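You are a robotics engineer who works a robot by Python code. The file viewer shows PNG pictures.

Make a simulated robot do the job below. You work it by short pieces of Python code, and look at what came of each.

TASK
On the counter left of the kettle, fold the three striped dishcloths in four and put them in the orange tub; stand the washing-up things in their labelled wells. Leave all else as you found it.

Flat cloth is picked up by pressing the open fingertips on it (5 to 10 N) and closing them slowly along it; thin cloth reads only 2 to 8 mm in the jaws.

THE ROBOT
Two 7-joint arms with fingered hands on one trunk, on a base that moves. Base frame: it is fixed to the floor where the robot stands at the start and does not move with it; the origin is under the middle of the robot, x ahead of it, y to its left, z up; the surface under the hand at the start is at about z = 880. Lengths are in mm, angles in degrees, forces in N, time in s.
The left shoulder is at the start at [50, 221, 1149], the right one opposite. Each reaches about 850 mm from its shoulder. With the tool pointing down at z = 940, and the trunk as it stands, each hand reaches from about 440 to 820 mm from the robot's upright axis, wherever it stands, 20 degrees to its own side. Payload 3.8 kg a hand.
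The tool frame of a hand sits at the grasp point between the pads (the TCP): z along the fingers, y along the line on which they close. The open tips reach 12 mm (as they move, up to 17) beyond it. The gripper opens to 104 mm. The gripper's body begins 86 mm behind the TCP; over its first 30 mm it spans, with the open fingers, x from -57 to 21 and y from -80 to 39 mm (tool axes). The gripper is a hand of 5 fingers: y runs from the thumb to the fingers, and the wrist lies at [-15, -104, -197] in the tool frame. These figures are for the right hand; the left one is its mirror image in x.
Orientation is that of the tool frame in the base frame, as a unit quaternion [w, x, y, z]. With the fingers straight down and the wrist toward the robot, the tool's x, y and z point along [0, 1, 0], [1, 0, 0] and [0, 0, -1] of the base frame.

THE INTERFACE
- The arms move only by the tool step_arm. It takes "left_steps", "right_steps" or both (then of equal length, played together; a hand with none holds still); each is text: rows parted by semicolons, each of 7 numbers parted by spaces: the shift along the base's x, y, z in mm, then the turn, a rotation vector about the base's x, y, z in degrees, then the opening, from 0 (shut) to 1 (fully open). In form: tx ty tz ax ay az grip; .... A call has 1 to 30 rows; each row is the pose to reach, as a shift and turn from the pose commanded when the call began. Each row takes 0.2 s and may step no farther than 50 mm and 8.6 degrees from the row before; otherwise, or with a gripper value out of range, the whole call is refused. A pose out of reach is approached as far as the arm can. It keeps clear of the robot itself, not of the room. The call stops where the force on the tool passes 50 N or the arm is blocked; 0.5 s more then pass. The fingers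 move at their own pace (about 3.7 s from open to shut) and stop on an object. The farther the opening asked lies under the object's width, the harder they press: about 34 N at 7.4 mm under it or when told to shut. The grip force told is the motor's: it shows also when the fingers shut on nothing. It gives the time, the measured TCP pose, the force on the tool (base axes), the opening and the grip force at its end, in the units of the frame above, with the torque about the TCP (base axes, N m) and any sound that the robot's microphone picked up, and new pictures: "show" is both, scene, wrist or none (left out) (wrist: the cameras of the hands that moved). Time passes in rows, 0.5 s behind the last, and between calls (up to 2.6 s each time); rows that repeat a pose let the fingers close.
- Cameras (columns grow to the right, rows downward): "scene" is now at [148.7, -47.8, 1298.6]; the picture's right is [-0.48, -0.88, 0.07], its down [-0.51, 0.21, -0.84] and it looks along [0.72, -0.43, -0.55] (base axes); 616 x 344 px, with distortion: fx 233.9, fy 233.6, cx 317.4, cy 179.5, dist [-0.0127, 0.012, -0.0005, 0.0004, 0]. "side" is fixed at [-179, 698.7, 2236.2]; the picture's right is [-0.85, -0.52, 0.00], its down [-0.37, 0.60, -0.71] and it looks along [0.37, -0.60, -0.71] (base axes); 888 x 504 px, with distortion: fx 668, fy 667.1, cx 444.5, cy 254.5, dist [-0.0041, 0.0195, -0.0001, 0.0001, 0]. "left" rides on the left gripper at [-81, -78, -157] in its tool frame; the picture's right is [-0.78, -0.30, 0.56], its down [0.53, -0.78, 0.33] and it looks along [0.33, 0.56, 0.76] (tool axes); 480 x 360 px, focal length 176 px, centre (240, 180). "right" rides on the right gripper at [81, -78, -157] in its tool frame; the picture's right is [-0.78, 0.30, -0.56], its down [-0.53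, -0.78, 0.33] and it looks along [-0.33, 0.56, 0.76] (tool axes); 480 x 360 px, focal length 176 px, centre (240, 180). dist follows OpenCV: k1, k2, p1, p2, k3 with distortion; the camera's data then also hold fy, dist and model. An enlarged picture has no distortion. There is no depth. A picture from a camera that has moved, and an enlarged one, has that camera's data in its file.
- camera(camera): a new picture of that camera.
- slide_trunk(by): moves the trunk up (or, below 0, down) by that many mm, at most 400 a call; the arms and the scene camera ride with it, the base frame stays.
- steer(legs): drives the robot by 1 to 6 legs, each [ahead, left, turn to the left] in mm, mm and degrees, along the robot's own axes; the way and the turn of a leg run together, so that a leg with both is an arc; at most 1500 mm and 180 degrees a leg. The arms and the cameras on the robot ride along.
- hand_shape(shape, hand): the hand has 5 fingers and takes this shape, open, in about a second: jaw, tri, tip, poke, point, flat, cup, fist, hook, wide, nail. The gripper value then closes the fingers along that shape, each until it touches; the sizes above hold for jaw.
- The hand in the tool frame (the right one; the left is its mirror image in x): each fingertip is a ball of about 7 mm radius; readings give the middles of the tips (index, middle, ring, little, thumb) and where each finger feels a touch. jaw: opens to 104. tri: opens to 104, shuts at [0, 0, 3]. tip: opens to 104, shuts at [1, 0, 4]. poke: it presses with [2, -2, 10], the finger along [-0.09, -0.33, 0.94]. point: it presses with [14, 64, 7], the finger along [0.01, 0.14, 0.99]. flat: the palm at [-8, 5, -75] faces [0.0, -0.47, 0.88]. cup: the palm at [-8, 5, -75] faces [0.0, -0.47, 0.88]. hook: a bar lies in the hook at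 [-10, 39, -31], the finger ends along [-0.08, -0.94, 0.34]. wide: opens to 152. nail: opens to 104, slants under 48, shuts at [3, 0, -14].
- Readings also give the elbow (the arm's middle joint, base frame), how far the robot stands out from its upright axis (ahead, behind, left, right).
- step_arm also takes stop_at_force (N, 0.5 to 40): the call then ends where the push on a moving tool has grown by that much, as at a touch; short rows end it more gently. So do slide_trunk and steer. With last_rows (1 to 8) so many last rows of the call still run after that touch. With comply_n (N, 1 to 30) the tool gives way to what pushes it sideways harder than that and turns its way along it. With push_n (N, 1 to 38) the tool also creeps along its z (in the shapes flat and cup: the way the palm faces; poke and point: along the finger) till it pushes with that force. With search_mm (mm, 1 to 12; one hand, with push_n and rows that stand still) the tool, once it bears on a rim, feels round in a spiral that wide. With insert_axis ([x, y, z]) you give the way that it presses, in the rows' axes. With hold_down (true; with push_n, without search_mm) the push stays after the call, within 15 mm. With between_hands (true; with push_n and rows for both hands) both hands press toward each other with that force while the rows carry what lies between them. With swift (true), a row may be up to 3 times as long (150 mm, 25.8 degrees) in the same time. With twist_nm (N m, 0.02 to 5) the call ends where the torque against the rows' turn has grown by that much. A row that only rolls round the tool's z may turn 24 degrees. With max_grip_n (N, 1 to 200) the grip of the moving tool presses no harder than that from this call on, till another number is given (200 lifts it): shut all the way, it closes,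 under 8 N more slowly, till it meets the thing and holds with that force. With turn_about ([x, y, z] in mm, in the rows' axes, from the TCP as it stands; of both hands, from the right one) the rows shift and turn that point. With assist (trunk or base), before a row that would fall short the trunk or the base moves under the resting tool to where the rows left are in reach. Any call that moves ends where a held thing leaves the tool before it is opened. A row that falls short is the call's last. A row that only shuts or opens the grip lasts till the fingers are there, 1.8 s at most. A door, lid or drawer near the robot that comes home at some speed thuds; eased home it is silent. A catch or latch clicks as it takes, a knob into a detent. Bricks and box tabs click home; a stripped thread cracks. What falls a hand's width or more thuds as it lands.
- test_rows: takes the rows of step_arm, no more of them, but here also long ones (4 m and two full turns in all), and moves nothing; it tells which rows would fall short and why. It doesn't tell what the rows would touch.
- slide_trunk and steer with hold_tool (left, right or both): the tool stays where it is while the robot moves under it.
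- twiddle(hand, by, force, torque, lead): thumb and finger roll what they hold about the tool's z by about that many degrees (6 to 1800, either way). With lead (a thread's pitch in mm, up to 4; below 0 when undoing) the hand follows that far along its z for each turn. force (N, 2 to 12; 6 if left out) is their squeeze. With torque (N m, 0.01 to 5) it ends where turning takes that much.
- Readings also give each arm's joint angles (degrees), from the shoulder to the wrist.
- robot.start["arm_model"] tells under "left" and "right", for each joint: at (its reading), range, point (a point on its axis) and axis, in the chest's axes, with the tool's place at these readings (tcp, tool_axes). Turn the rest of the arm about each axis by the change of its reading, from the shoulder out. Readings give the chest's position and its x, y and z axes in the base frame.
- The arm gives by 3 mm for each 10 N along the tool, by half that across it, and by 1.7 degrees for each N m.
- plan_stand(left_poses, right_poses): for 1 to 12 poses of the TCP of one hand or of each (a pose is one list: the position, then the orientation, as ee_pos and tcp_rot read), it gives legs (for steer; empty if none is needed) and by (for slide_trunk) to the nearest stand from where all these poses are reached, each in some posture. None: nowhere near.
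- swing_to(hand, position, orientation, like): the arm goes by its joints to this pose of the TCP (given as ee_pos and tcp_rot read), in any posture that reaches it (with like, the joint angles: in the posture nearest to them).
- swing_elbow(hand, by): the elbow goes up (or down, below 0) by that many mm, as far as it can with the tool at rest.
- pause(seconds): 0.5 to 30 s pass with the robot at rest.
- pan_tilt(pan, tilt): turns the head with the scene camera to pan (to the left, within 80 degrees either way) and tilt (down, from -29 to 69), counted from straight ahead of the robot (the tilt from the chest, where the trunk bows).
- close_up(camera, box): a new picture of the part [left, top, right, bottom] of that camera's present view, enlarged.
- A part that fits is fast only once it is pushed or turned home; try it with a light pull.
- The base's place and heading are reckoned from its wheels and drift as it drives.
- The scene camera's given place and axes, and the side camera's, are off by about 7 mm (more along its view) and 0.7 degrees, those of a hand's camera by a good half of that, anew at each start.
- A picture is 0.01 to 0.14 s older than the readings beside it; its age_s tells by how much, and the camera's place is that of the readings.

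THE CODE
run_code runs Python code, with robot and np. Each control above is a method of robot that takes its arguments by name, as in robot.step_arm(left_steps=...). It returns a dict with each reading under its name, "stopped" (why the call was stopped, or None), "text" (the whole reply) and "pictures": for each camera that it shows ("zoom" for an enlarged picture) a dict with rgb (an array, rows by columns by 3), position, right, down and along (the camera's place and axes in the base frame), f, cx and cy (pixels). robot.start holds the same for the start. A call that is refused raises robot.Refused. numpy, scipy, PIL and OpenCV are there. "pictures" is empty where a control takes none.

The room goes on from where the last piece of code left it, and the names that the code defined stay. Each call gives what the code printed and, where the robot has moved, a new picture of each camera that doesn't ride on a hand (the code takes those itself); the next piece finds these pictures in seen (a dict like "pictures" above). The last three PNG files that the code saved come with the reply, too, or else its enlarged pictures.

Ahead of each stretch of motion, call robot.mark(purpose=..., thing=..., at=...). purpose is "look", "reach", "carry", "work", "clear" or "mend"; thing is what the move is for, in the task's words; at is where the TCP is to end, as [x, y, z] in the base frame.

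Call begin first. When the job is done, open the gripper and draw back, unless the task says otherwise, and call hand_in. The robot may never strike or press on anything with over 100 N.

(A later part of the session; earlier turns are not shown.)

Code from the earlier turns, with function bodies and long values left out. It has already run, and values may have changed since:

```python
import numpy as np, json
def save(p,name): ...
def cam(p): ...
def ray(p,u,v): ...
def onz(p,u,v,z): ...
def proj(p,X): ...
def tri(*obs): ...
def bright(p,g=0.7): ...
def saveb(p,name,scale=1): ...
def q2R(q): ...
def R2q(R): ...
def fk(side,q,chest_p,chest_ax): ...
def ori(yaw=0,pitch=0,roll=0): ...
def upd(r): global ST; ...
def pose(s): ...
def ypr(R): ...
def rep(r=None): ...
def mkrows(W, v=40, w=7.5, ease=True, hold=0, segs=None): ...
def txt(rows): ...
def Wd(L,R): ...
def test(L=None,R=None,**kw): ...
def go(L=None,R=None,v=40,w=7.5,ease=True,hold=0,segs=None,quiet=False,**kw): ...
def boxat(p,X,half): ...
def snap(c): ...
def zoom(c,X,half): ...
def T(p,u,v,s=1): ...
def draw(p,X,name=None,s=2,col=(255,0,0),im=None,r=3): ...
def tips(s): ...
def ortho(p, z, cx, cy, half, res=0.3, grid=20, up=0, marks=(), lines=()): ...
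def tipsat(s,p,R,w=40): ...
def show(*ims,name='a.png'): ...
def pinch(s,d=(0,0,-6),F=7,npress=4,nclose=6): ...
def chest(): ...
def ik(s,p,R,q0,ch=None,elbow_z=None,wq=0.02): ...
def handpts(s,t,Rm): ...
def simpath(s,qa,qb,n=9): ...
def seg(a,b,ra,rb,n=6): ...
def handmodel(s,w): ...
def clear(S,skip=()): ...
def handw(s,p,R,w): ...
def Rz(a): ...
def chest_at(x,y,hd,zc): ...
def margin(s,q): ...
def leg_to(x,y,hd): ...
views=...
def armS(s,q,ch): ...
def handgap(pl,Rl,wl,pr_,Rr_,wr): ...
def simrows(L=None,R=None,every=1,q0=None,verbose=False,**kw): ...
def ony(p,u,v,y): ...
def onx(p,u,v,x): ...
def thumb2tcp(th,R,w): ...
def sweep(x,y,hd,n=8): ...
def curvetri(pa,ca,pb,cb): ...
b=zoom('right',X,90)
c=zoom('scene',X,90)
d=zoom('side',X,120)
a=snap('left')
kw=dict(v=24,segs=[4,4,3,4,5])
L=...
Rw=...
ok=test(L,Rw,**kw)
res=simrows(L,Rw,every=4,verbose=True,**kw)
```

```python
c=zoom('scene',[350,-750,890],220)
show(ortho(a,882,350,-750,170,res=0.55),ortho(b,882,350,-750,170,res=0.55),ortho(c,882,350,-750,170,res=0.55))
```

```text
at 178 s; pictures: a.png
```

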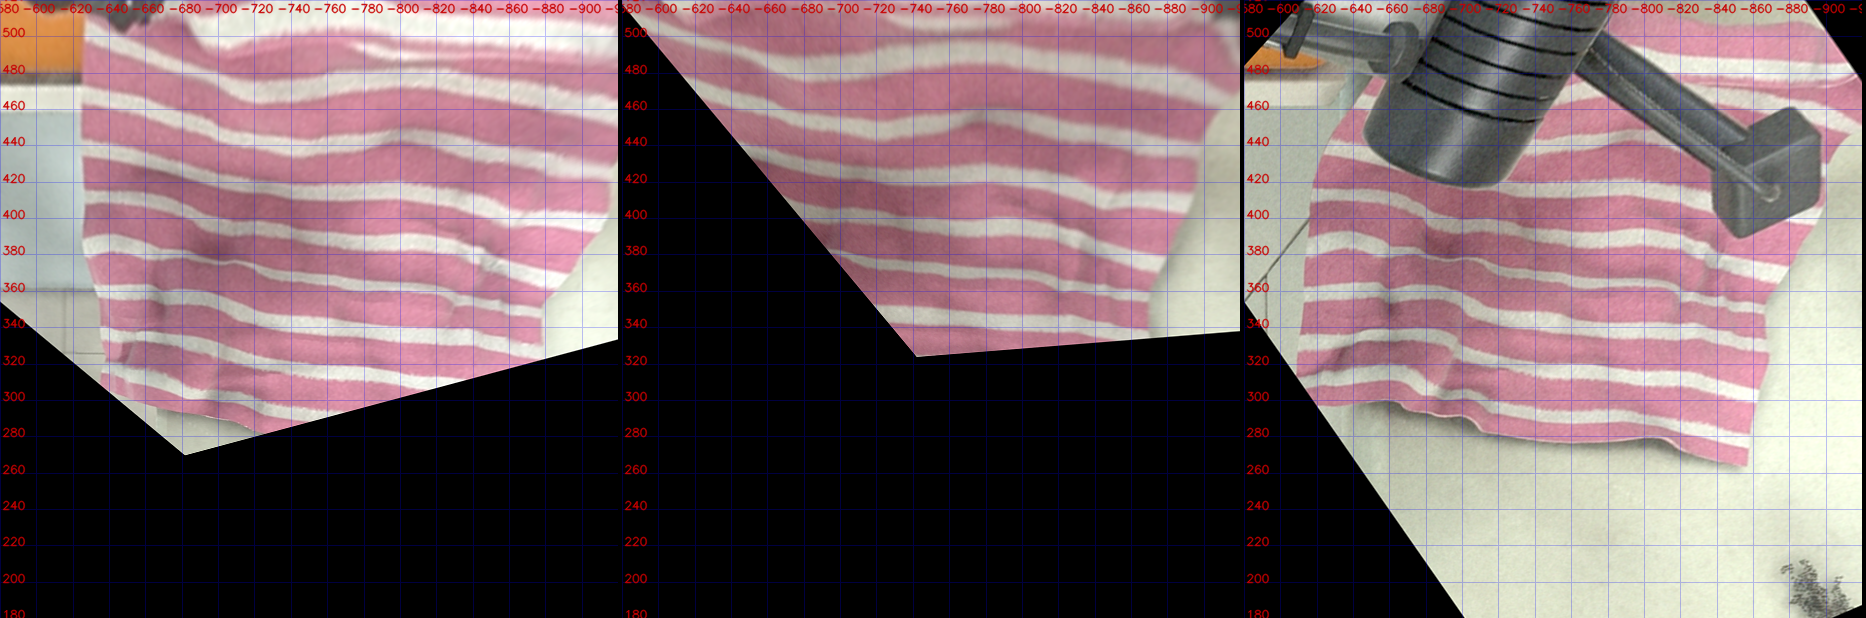

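```python
L=[((405,-664,962),ori(-29,19),None),((372,-668,938),ori(-26,20),None),((352,-671,904),ori(-24,20),None)]
Rw=[((388,-848,966),ori(-2,28),None),((340,-850,941),ori(0,29),None),((314,-851,909),ori(0,30),None)]
for l,r_ in zip(L,Rw): print(np.linalg.norm(np.array(l[0])-r_[0]).round(0),handgap(np.array(l[0]),l[1],7,np.array(r_[0]),r_[1],0))
kw=dict(v=18)
ok=test(L,Rw,**kw); res=simrows(L,Rw,every=4,verbose=True,**kw); print(res)
if ok and min(res['left'])>8 and min(res['right'])>8 and res['right'][0]>25:
    robot.mark(purpose='work',thing='pink striped dishcloth',at=[352,-671,904])
    go(L,Rw,**kw)
    views([350,-755,890],170,200)
    show(ortho(a,886,350,-750,170,res=0.55),ortho(b,886,350,-750,170,res=0.55),ortho(c,886,350,-750,170,res=0.55),name='c.png')
```

```text
185.0 (np.float64(37.0), (np.int64(65), np.int64(65)))
185.0 (np.float64(37.0), (np.int64(65), np.int64(65)))
184.0 (np.float64(33.0), (np.int64(65), np.int64(65)))
9 rows: every row is in reach
0 [ 426. -662.  970.] [ 56.  13. -75.  82.   1. -77.  81.] [ 361. -243. 1140.] 0
4 [ 383. -667.  948.] [ 53.   6. -78.  79.  -5. -83.  88.] [ 334. -263. 1126.] 0
8 [ 352. -671.  904.] [ 49.  -0. -81.  70.  -9. -84.  94.] [ 302. -280. 1112.] 0
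8 [ 352. -671.  904.] [ 49.  -0. -81.  70.  -9. -84.  94.] [ 302. -280. 1112.] 0
left arm [('ushelf', (118, 0)), ('counter', (146, 8))] hand [('counter', (13, 8, 36)), ('tubF', (41, 0, 18)), ('tubR', (41, 0, 18))] mrg 23 elb [ 302. -280. 1112.]
0 [ 422. -847.  975.] [ 62.  30. -69.  48. 121. -25. -61.] [ -38. -692. 1183.] 0
4 [ 356. -849.  952.] [ 52.  40. -62.  60. 126. -27. -70.] [-102. -699. 1163.] 0
8 [ 314. -851.  909.] [ 42.  42. -53.  59. 132. -30. -84.] [-128. -685. 1137.] 0
8 [ 314. -851.  909.] [ 42.  42. -53.  59. 132. -30. -84.] [-128. -685. 1137.] 0
right arm [('glass', (50, 8)), ('counter', (105, 8))] hand [('counter', (17, 8, 36)), ('glass', (41, 8, 60)), ('kettle', (142, 8, 57))] mrg 32 elb [-128. -685. 1137.]
{'left': (118, 13), 'right': (50, 17)}
  | left joints allow a turn about the tool's z of: [90.0, -30.0]
  | right joints allow a turn about the tool's z of: [50.0, -40.0]
L [ 351.7 -671.2  903.2] ypr [-24.1  19.8  -0.1] F [-0.4, -0.4, 0.2] w 6.7 gf 14.0 elb [303.0, -280.8, 1113.1] q [50, 0, -82, 70, -9, -84, 94]
R [ 313.8 -851.4  909. ] ypr [ 0.3 30.2  0.1] F [1.2, 0.3, 0.9] w 0.0 gf 14.1 elb [-127.2, -686.0, 1138.0] q [42, 42, -53, 59, 134, -30, -85]
t 180.6 base [-2.8, -270.3, -41.5] trunk [-373.0, 83.0] chest [-19.8, -250.9, 1303.2]
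at 181 s; pictures: scene, side, a.png, b.png, c.png
```

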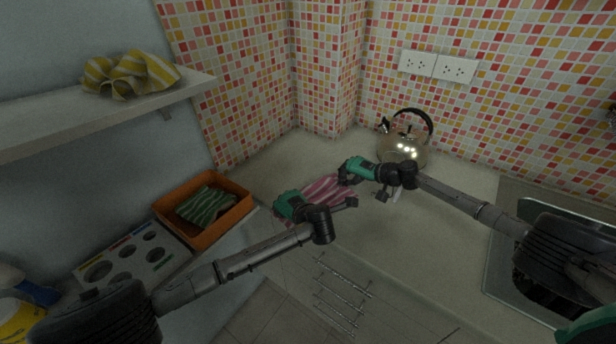

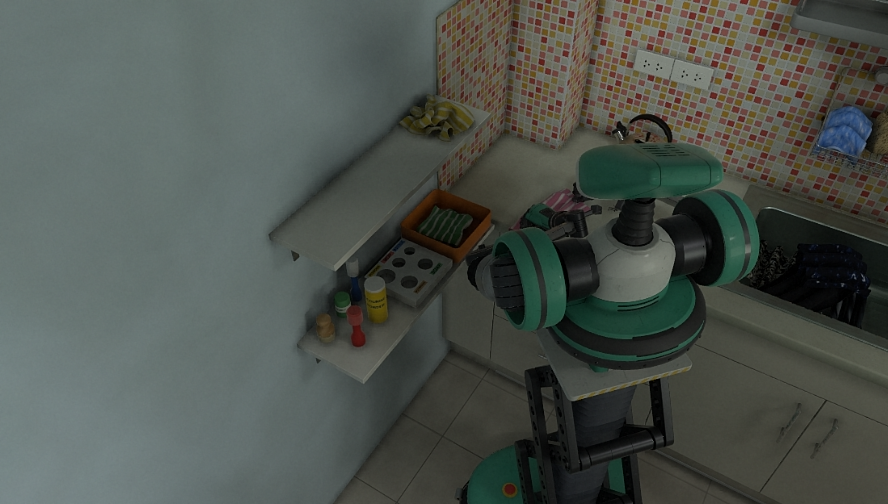

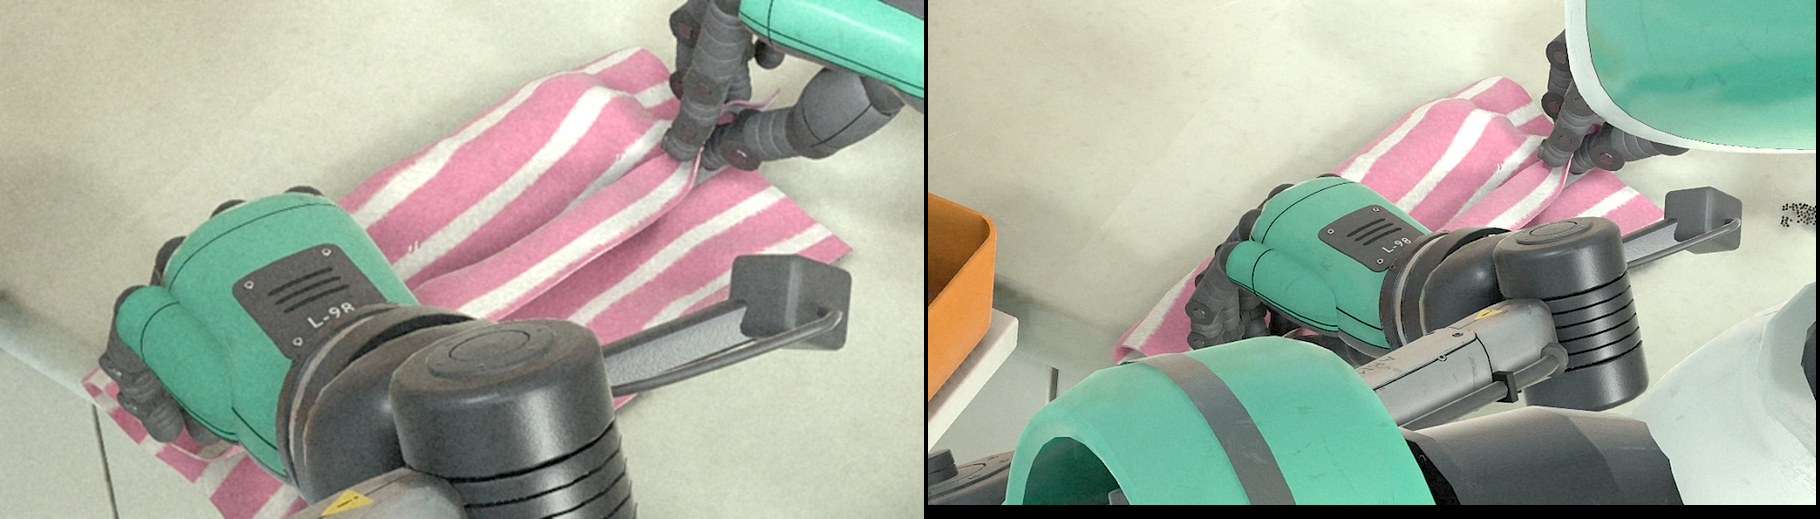

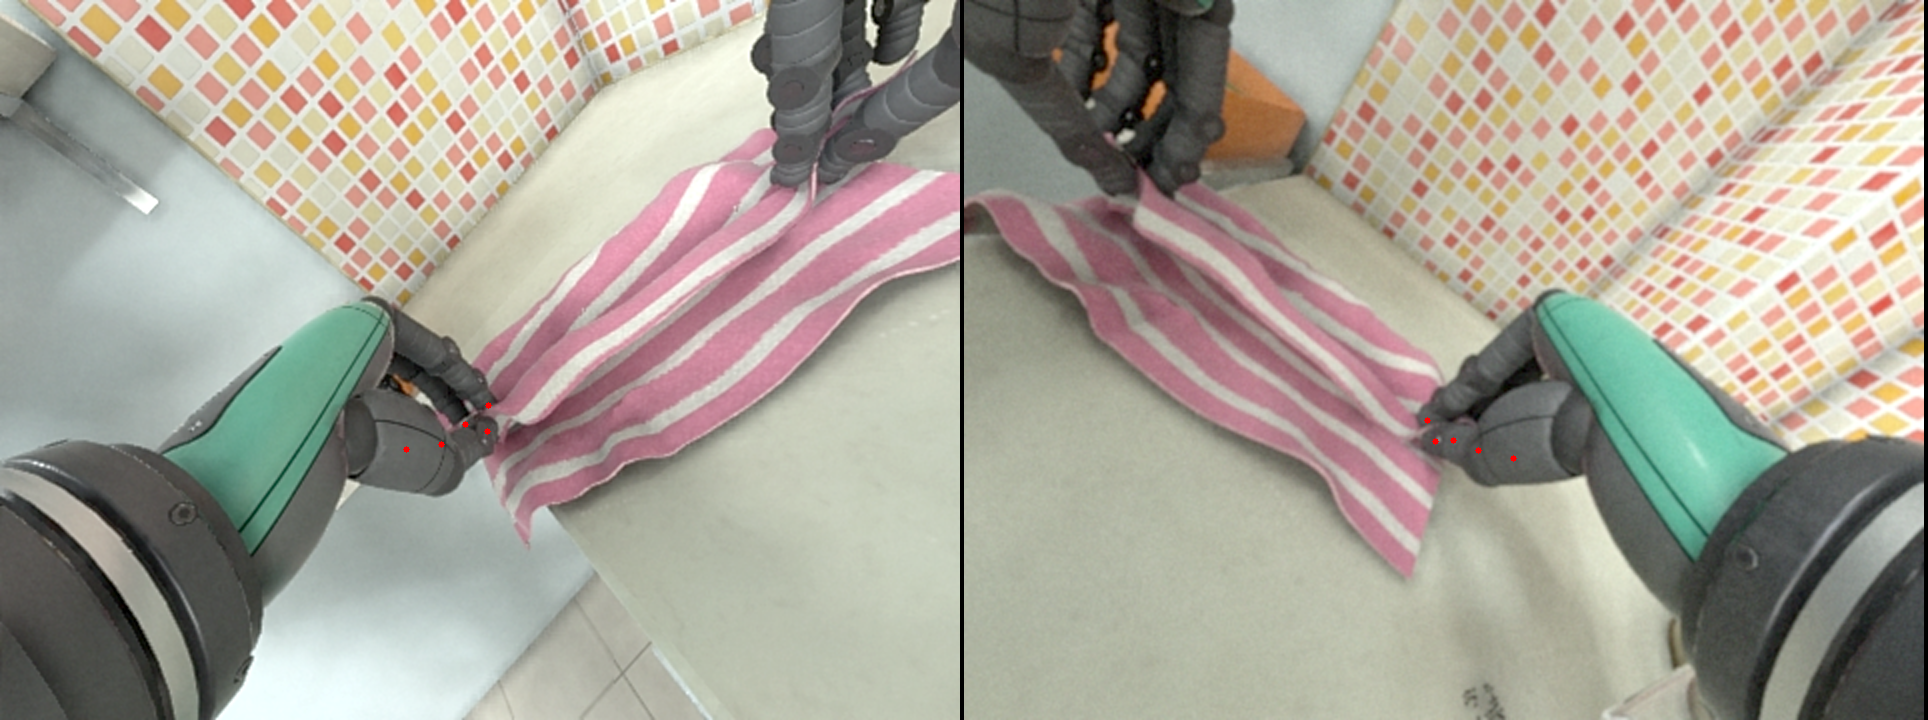

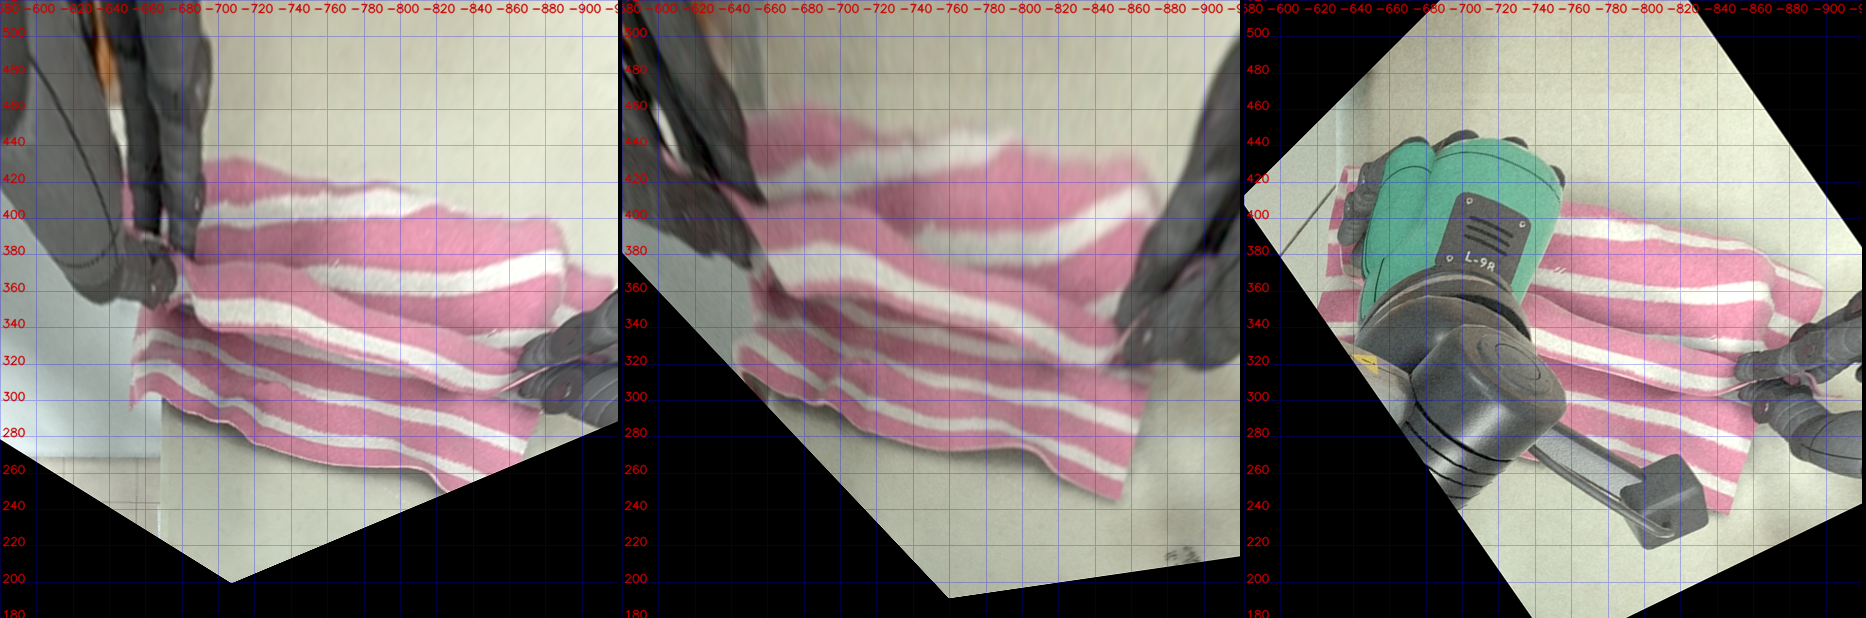

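```python
L=[((340,-668,908),ori(-26,20),None),((327,-665,902),ori(-28,20),None)]
Rw=[((299,-847,914),ori(-2,30),None),((283,-843,906),ori(-4,30),None)]
for l,r_ in zip(L,Rw): print(np.linalg.norm(np.array(l[0])-r_[0]).round(0),handgap(np.array(l[0]),l[1],7,np.array(r_[0]),r_[1],0))
kw=dict(v=6)
ok=test(L,Rw,**kw); res=simrows(L,Rw,every=4,**kw); print(res)
if ok and min(res['left'])>8 and min(res['right'])>8 and res['right'][0]>25:
    robot.mark(purpose='work',thing='pink striped dishcloth',at=[327,-665,902])
    go(L,Rw,**kw)
    views([330,-755,890],170,200)
    show(ortho(a,886,330,-750,170,res=0.55),ortho(b,886,330,-750,170,res=0.55),ortho(c,886,330,-750,170,res=0.55),name='c.png')
```

```text
184.0 (np.float64(32.0), (np.int64(65), np.int64(65)))
183.0 (np.float64(32.0), (np.int64(65), np.int64(65)))
7 rows: every row is in reach
left arm [('counter', (147, 0)), ('ushelf', (180, 4))] hand [('counter', (11, 6, 36)), ('handles', (93, 6, 36)), ('lshelf', (100, 0, 18))] mrg 23 elb [ 305. -272. 1107.]
right arm [('glass', (51, 0)), ('counter', (102, 6))] hand [('counter', (14, 6, 36)), ('glass', (42, 0, 60)), ('kettle', (142, 0, 57))] mrg 29 elb [-170. -686. 1142.]
{'left': (147, 11), 'right': (51, 14)}
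  | left joints allow a turn about the tool's z of: [90.0, -40.0]
  | right joints allow a turn about the tool's z of: [40.0, -70.0]
L [ 327.3 -664.4  902.3] ypr [-27.8  20.    0.3] F [-0.4, -0.8, 0.0] w 6.7 gf 14.0 elb [304.1, -272.0, 1107.0] q [48, 1, -83, 75, -10, -85, 93]
R [ 282.3 -843.1  905.6] ypr [-4.  30.1  0.3] F [0.8, 0.5, 0.8] w 0.0 gf 14.1 elb [-171.0, -685.0, 1140.1] q [36, 49, -52, 71, 134, -22, -81]
t 182.9 base [-2.8, -270.3, -41.5] trunk [-373.0, 83.0] chest [-19.9, -250.8, 1303.2]
at 183 s; pictures: scene, side, a.png, b.png, c.png
```

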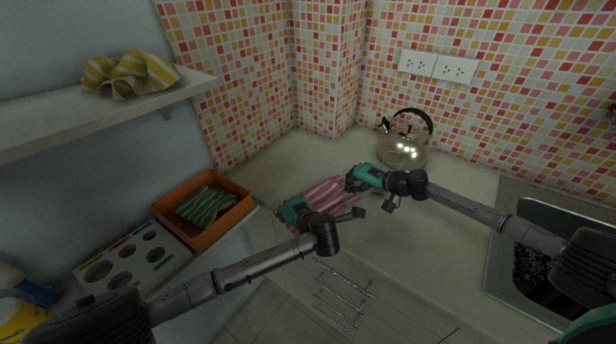

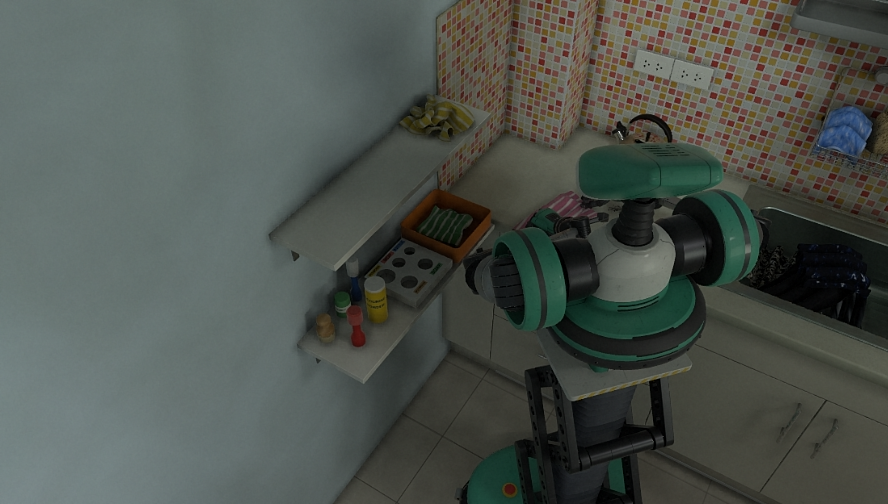

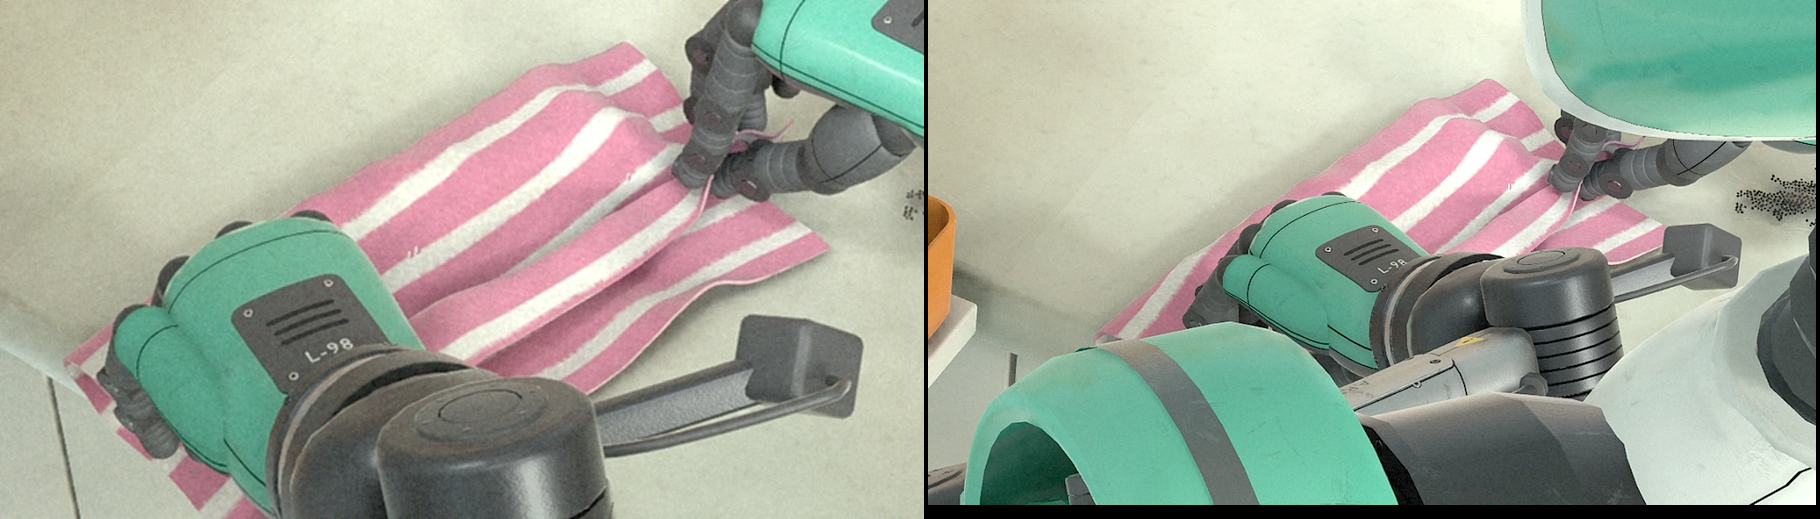

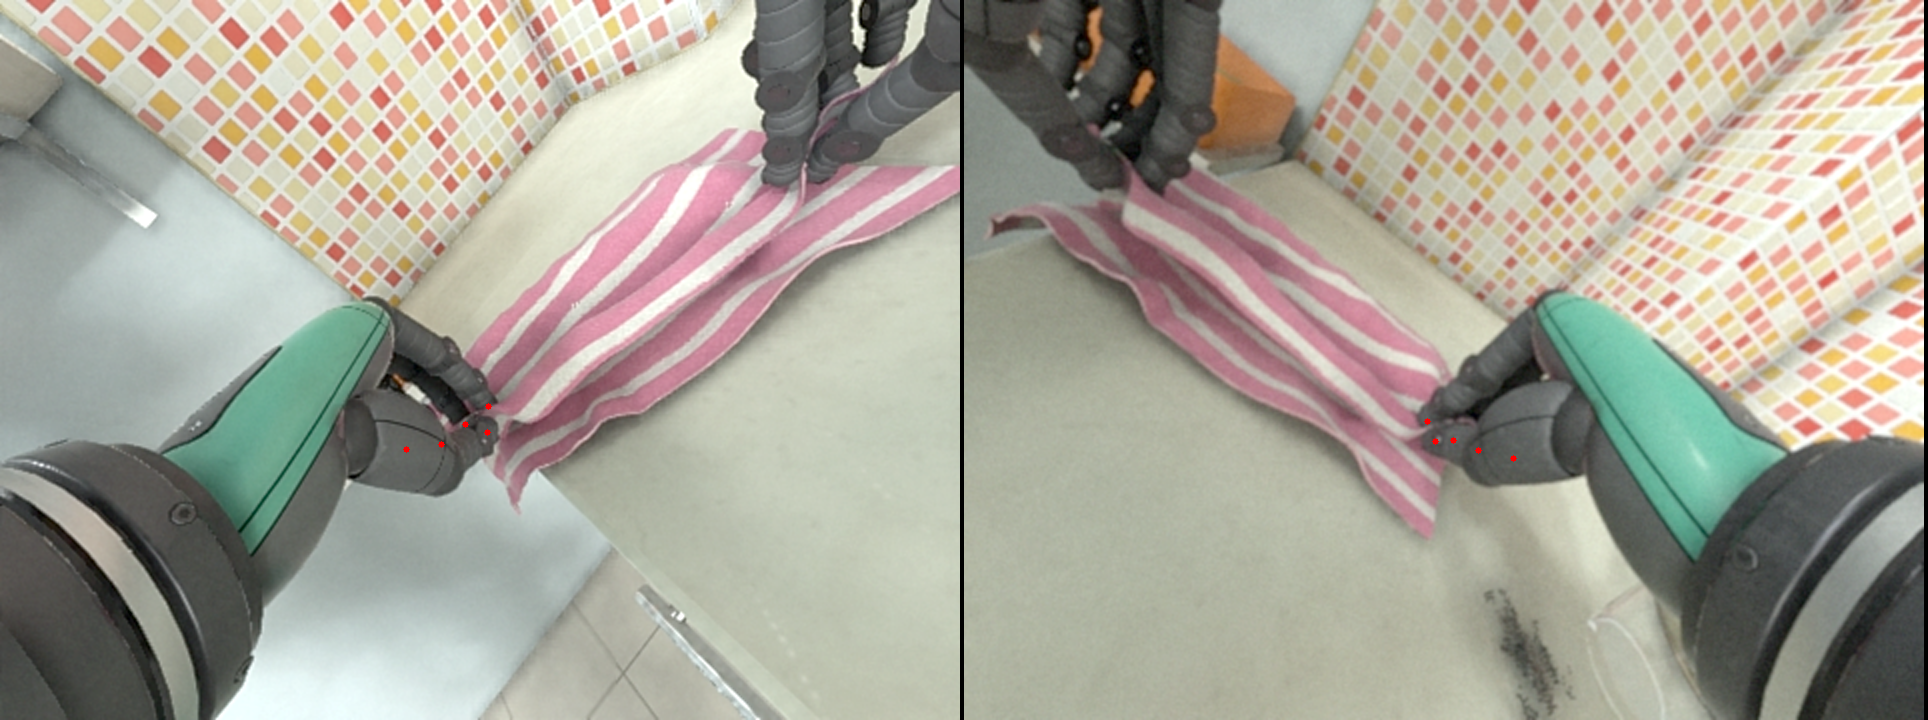

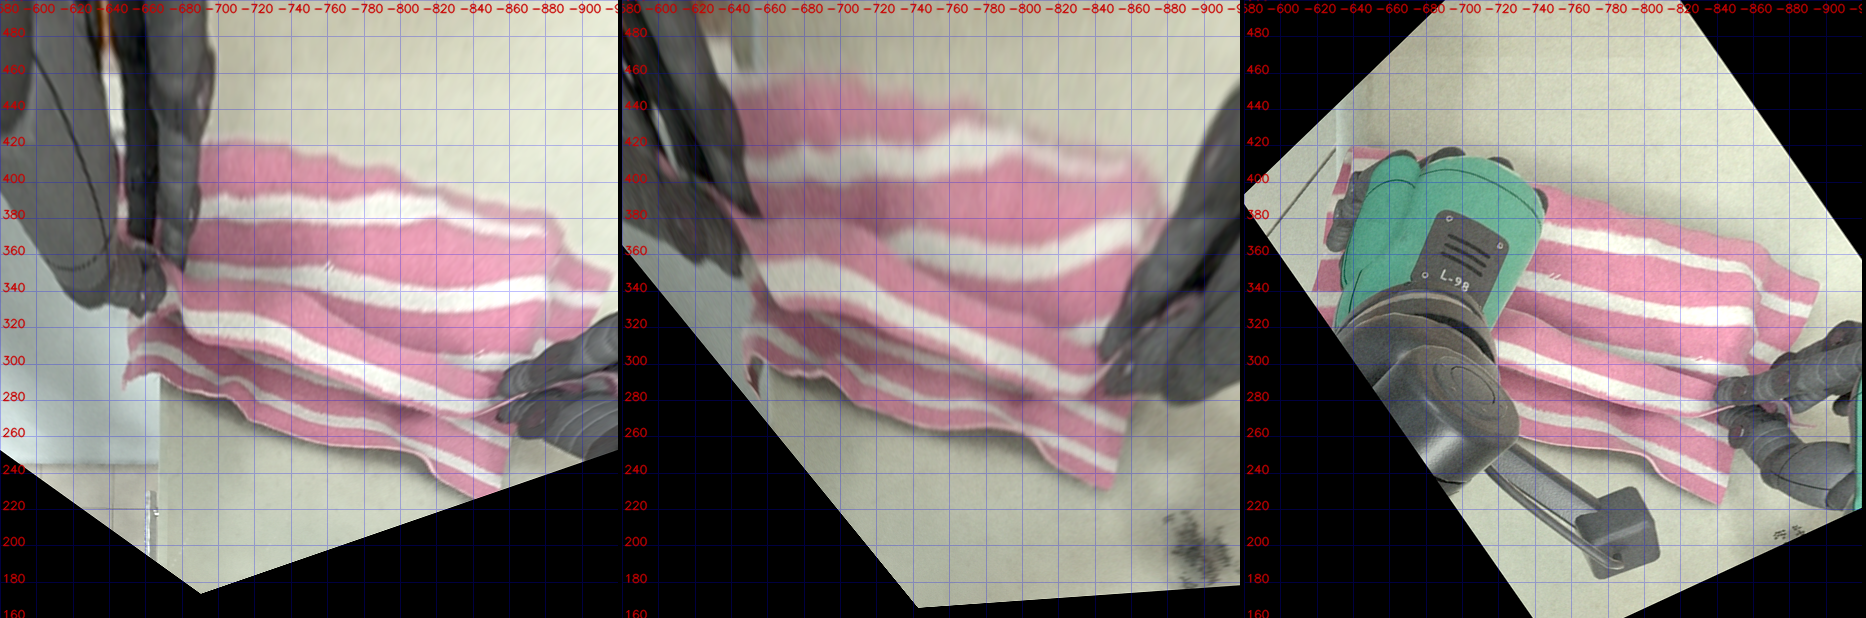

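```python
L=[((325,-663,922),ori(-29,20),None),((313,-659,920),ori(-30,20),None),((309,-658,901),ori(-31,20),None)]
Rw=[((281,-841,926),ori(-5,30),None),((268,-837,924),ori(-6,30),None),((264,-836,904),ori(-7,30),None)]
for l,r_ in zip(L,Rw): print(np.linalg.norm(np.array(l[0])-r_[0]).round(0),handgap(np.array(l[0]),l[1],7,np.array(r_[0]),r_[1],0))
kw=dict(v=7)
ok=test(L,Rw,**kw); res=simrows(L,Rw,every=4,**kw); print(res)
if ok and min(res['left'])>8 and min(res['right'])>8 and res['right'][0]>25:
    robot.mark(purpose='work',thing='pink striped dishcloth',at=[309,-658,901])
    go(L,Rw,**kw)
    views([320,-755,890],170,200)
    show(ortho(a,886,330,-750,170,res=0.55),ortho(b,886,330,-750,170,res=0.55),ortho(c,886,330,-750,170,res=0.55),name='c.png')
```

```text
183.0 (np.float64(31.0), (np.int64(65), np.int64(65)))
184.0 (np.float64(31.0), (np.int64(65), np.int64(65)))
184.0 (np.float64(31.0), (np.int64(65), np.int64(65)))
9 rows: every row is in reach
left arm [('counter', (155, 0)), ('ushelf', (176, 4))] hand [('counter', (12, 8, 36)), ('handles', (83, 8, 36)), ('lshelf', (121, 0, 18))] mrg 25 elb [ 308. -263. 1102.]
right arm [('glass', (80, 0)), ('counter', (100, 8))] hand [('counter', (12, 8, 36)), ('glass', (49, 0, 58)), ('kettle', (152, 0, 57))] mrg 30 elb [-195. -683. 1145.]
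{'left': (155, 12), 'right': (80, 12)}
  | left joints allow a turn about the tool's z of: [90.0, -40.0]
  | right joints allow a turn about the tool's z of: [40.0, -130.0]
L [ 308.5 -658.5  900.9] ypr [-30.9  19.8  -0.1] F [-0.4, -0.7, 0.2] w 6.7 gf 14.4 elb [309.2, -263.0, 1102.9] q [48, 3, -85, 80, -10, -84, 93]
R [ 264.3 -836.9  903.7] ypr [-7.3 29.8  0. ] F [0.8, 0.5, 0.5] w 0.0 gf 13.8 elb [-194.9, -682.8, 1144.0] q [32, 53, -51, 78, 132, -16, -78]
t 185.2 base [-2.8, -270.3, -41.5] trunk [-373.0, 83.0] chest [-19.8, -250.9, 1303.1]
at 185 s; pictures: scene, side, a.png, b.png, c.png
```

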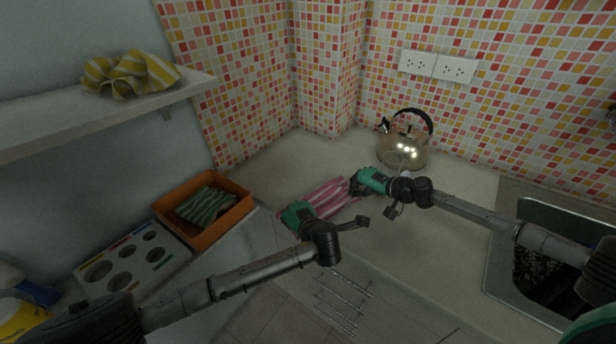

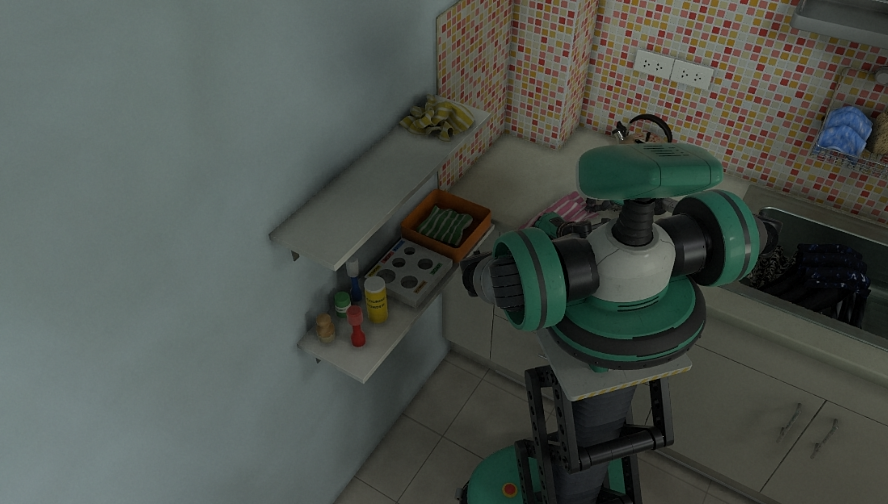

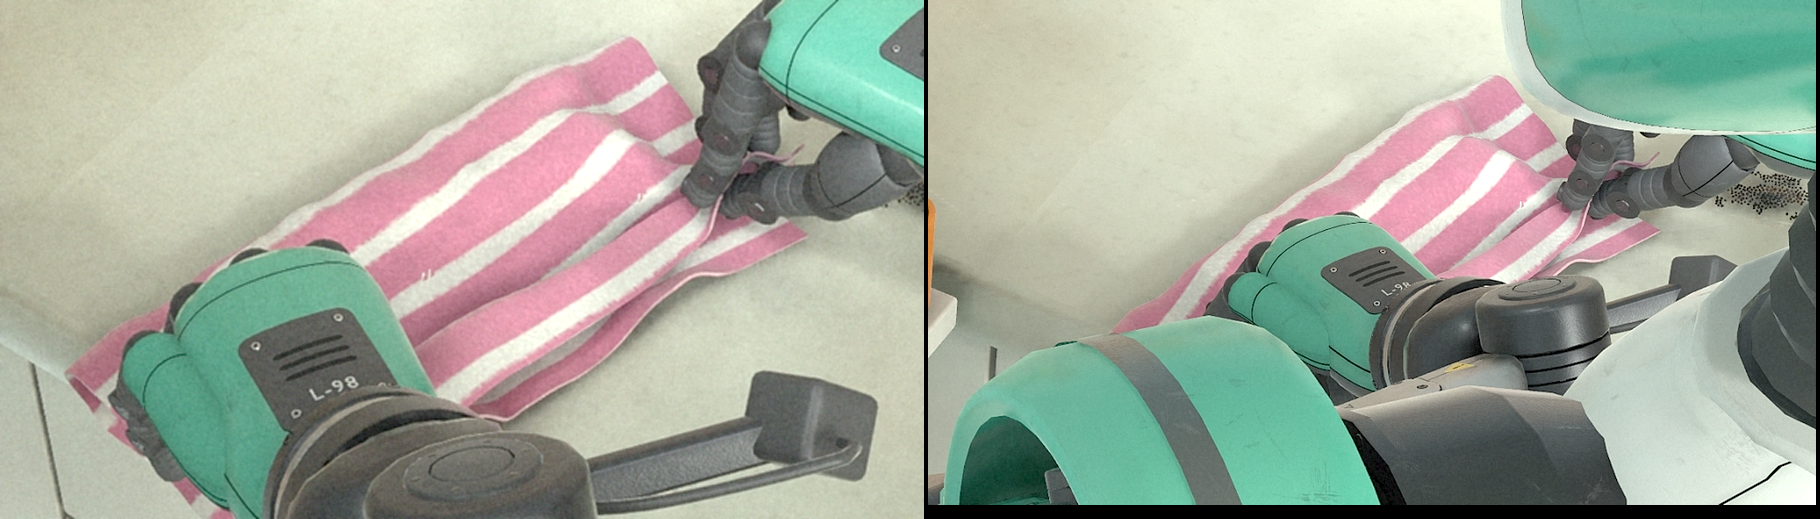

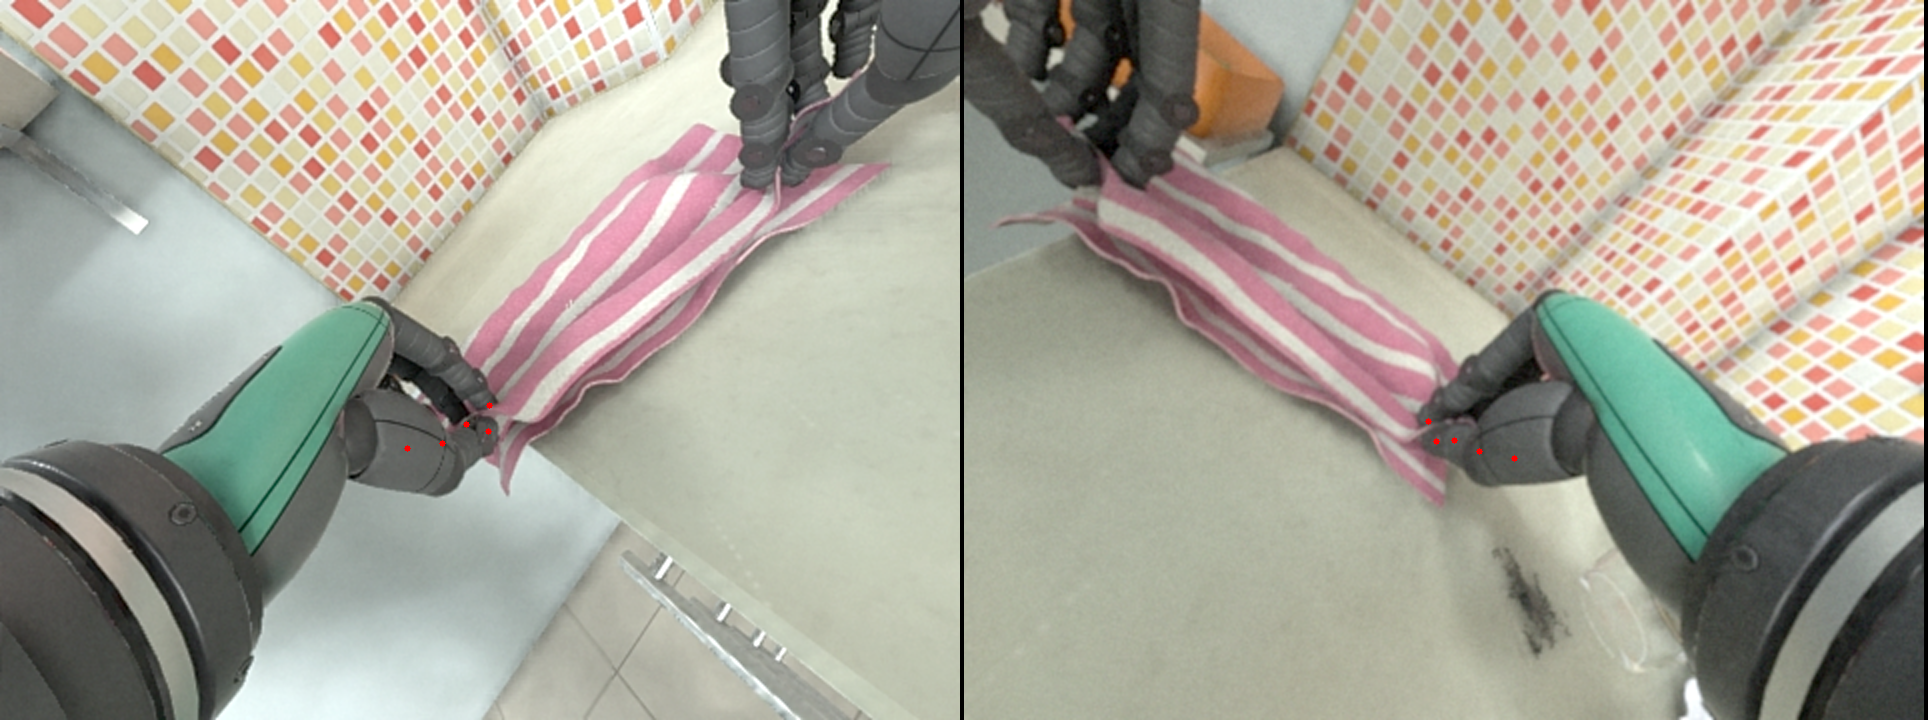

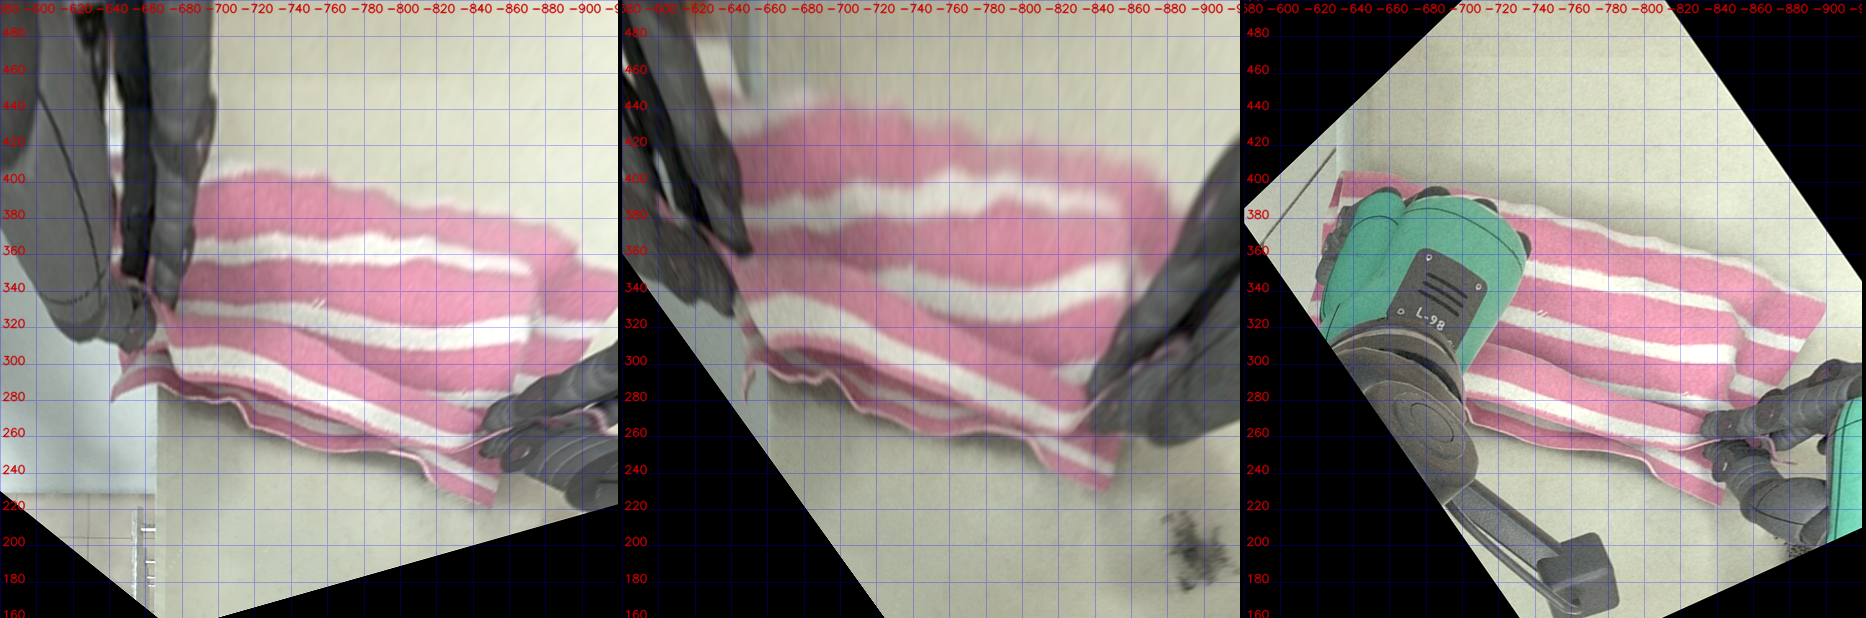

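```python
pl,Rl=pose('left'); pr,Rr=pose('right')
yl=Rl.apply([0,1,0]); yl[2]=0; yr=Rr.apply([0,1,0]); yr[2]=0
L=[(pl-yl*8+[0,0,5],None,0.2),(pl-yl*18+[0,0,14],None,0.42),(pl-yl*24+[0,0,32],None,0.48)]
Rw=[(pr-yr*9+[0,0,6],None,0.2),(pr-yr*22+[0,0,16],None,0.46),(pr-yr*30+[0,0,34],None,0.55)]
kw=dict(segs=[4,5,3],ease=False)
res=simrows(L,Rw,every=2,**kw); print(res, handgap(L[-1][0],Rl,50,Rw[-1][0],Rr,57))
robot.mark(purpose='clear',thing='pink striped dishcloth',at=[float(x) for x in L[-1][0].round()])
go(L,Rw,**kw)
views([320,-755,890],170,200)
show(ortho(a,886,330,-750,170,res=0.55),ortho(b,886,330,-750,170,res=0.55),ortho(c,886,330,-750,170,res=0.55),name='c.png')
```

```text
left arm [('counter', (158, 0)), ('ushelf', (177, 11))] hand [('counter', (13, 0, 36)), ('handles', (77, 6, 36)), ('lshelf', (136, 0, 27))] mrg 24 elb [ 313. -261. 1105.]
right arm [('counter', (101, 0)), ('glass', (102, 0))] hand [('counter', (11, 0, 36)), ('glass', (53, 0, 57)), ('kettle', (160, 0, 57))] mrg 30 elb [-228. -690. 1174.]
{'left': (158, 13), 'right': (101, 11)} (np.float64(39.0), (np.int64(65), np.int64(65)))
  | left joints allow a turn about the tool's z of: [100.0, -50.0]
  | right joints allow a turn about the tool's z of: [40.0, -150.0]
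L [ 289.5 -646.1  933. ] ypr [-30.8  19.7  -0.2] F [-0.4, 0.0, -0.1] w 49.0 gf 0.0 elb [313.0, -259.1, 1103.9] q [48, 4, -84, 88, -10, -91, 91]
R [ 238.6 -833.   937.4] ypr [-7.3 29.8 -0.1] F [0.5, 0.3, 0.2] w 55.4 gf 0.0 elb [-228.0, -691.9, 1176.8] q [32, 62, -54, 88, 135, -13, -74]
t 188.2 base [-2.8, -270.2, -41.5] trunk [-373.0, 83.0] chest [-20.0, -250.9, 1303.8]
at 188 s; pictures: scene, side, a.png, b.png, c.png
```

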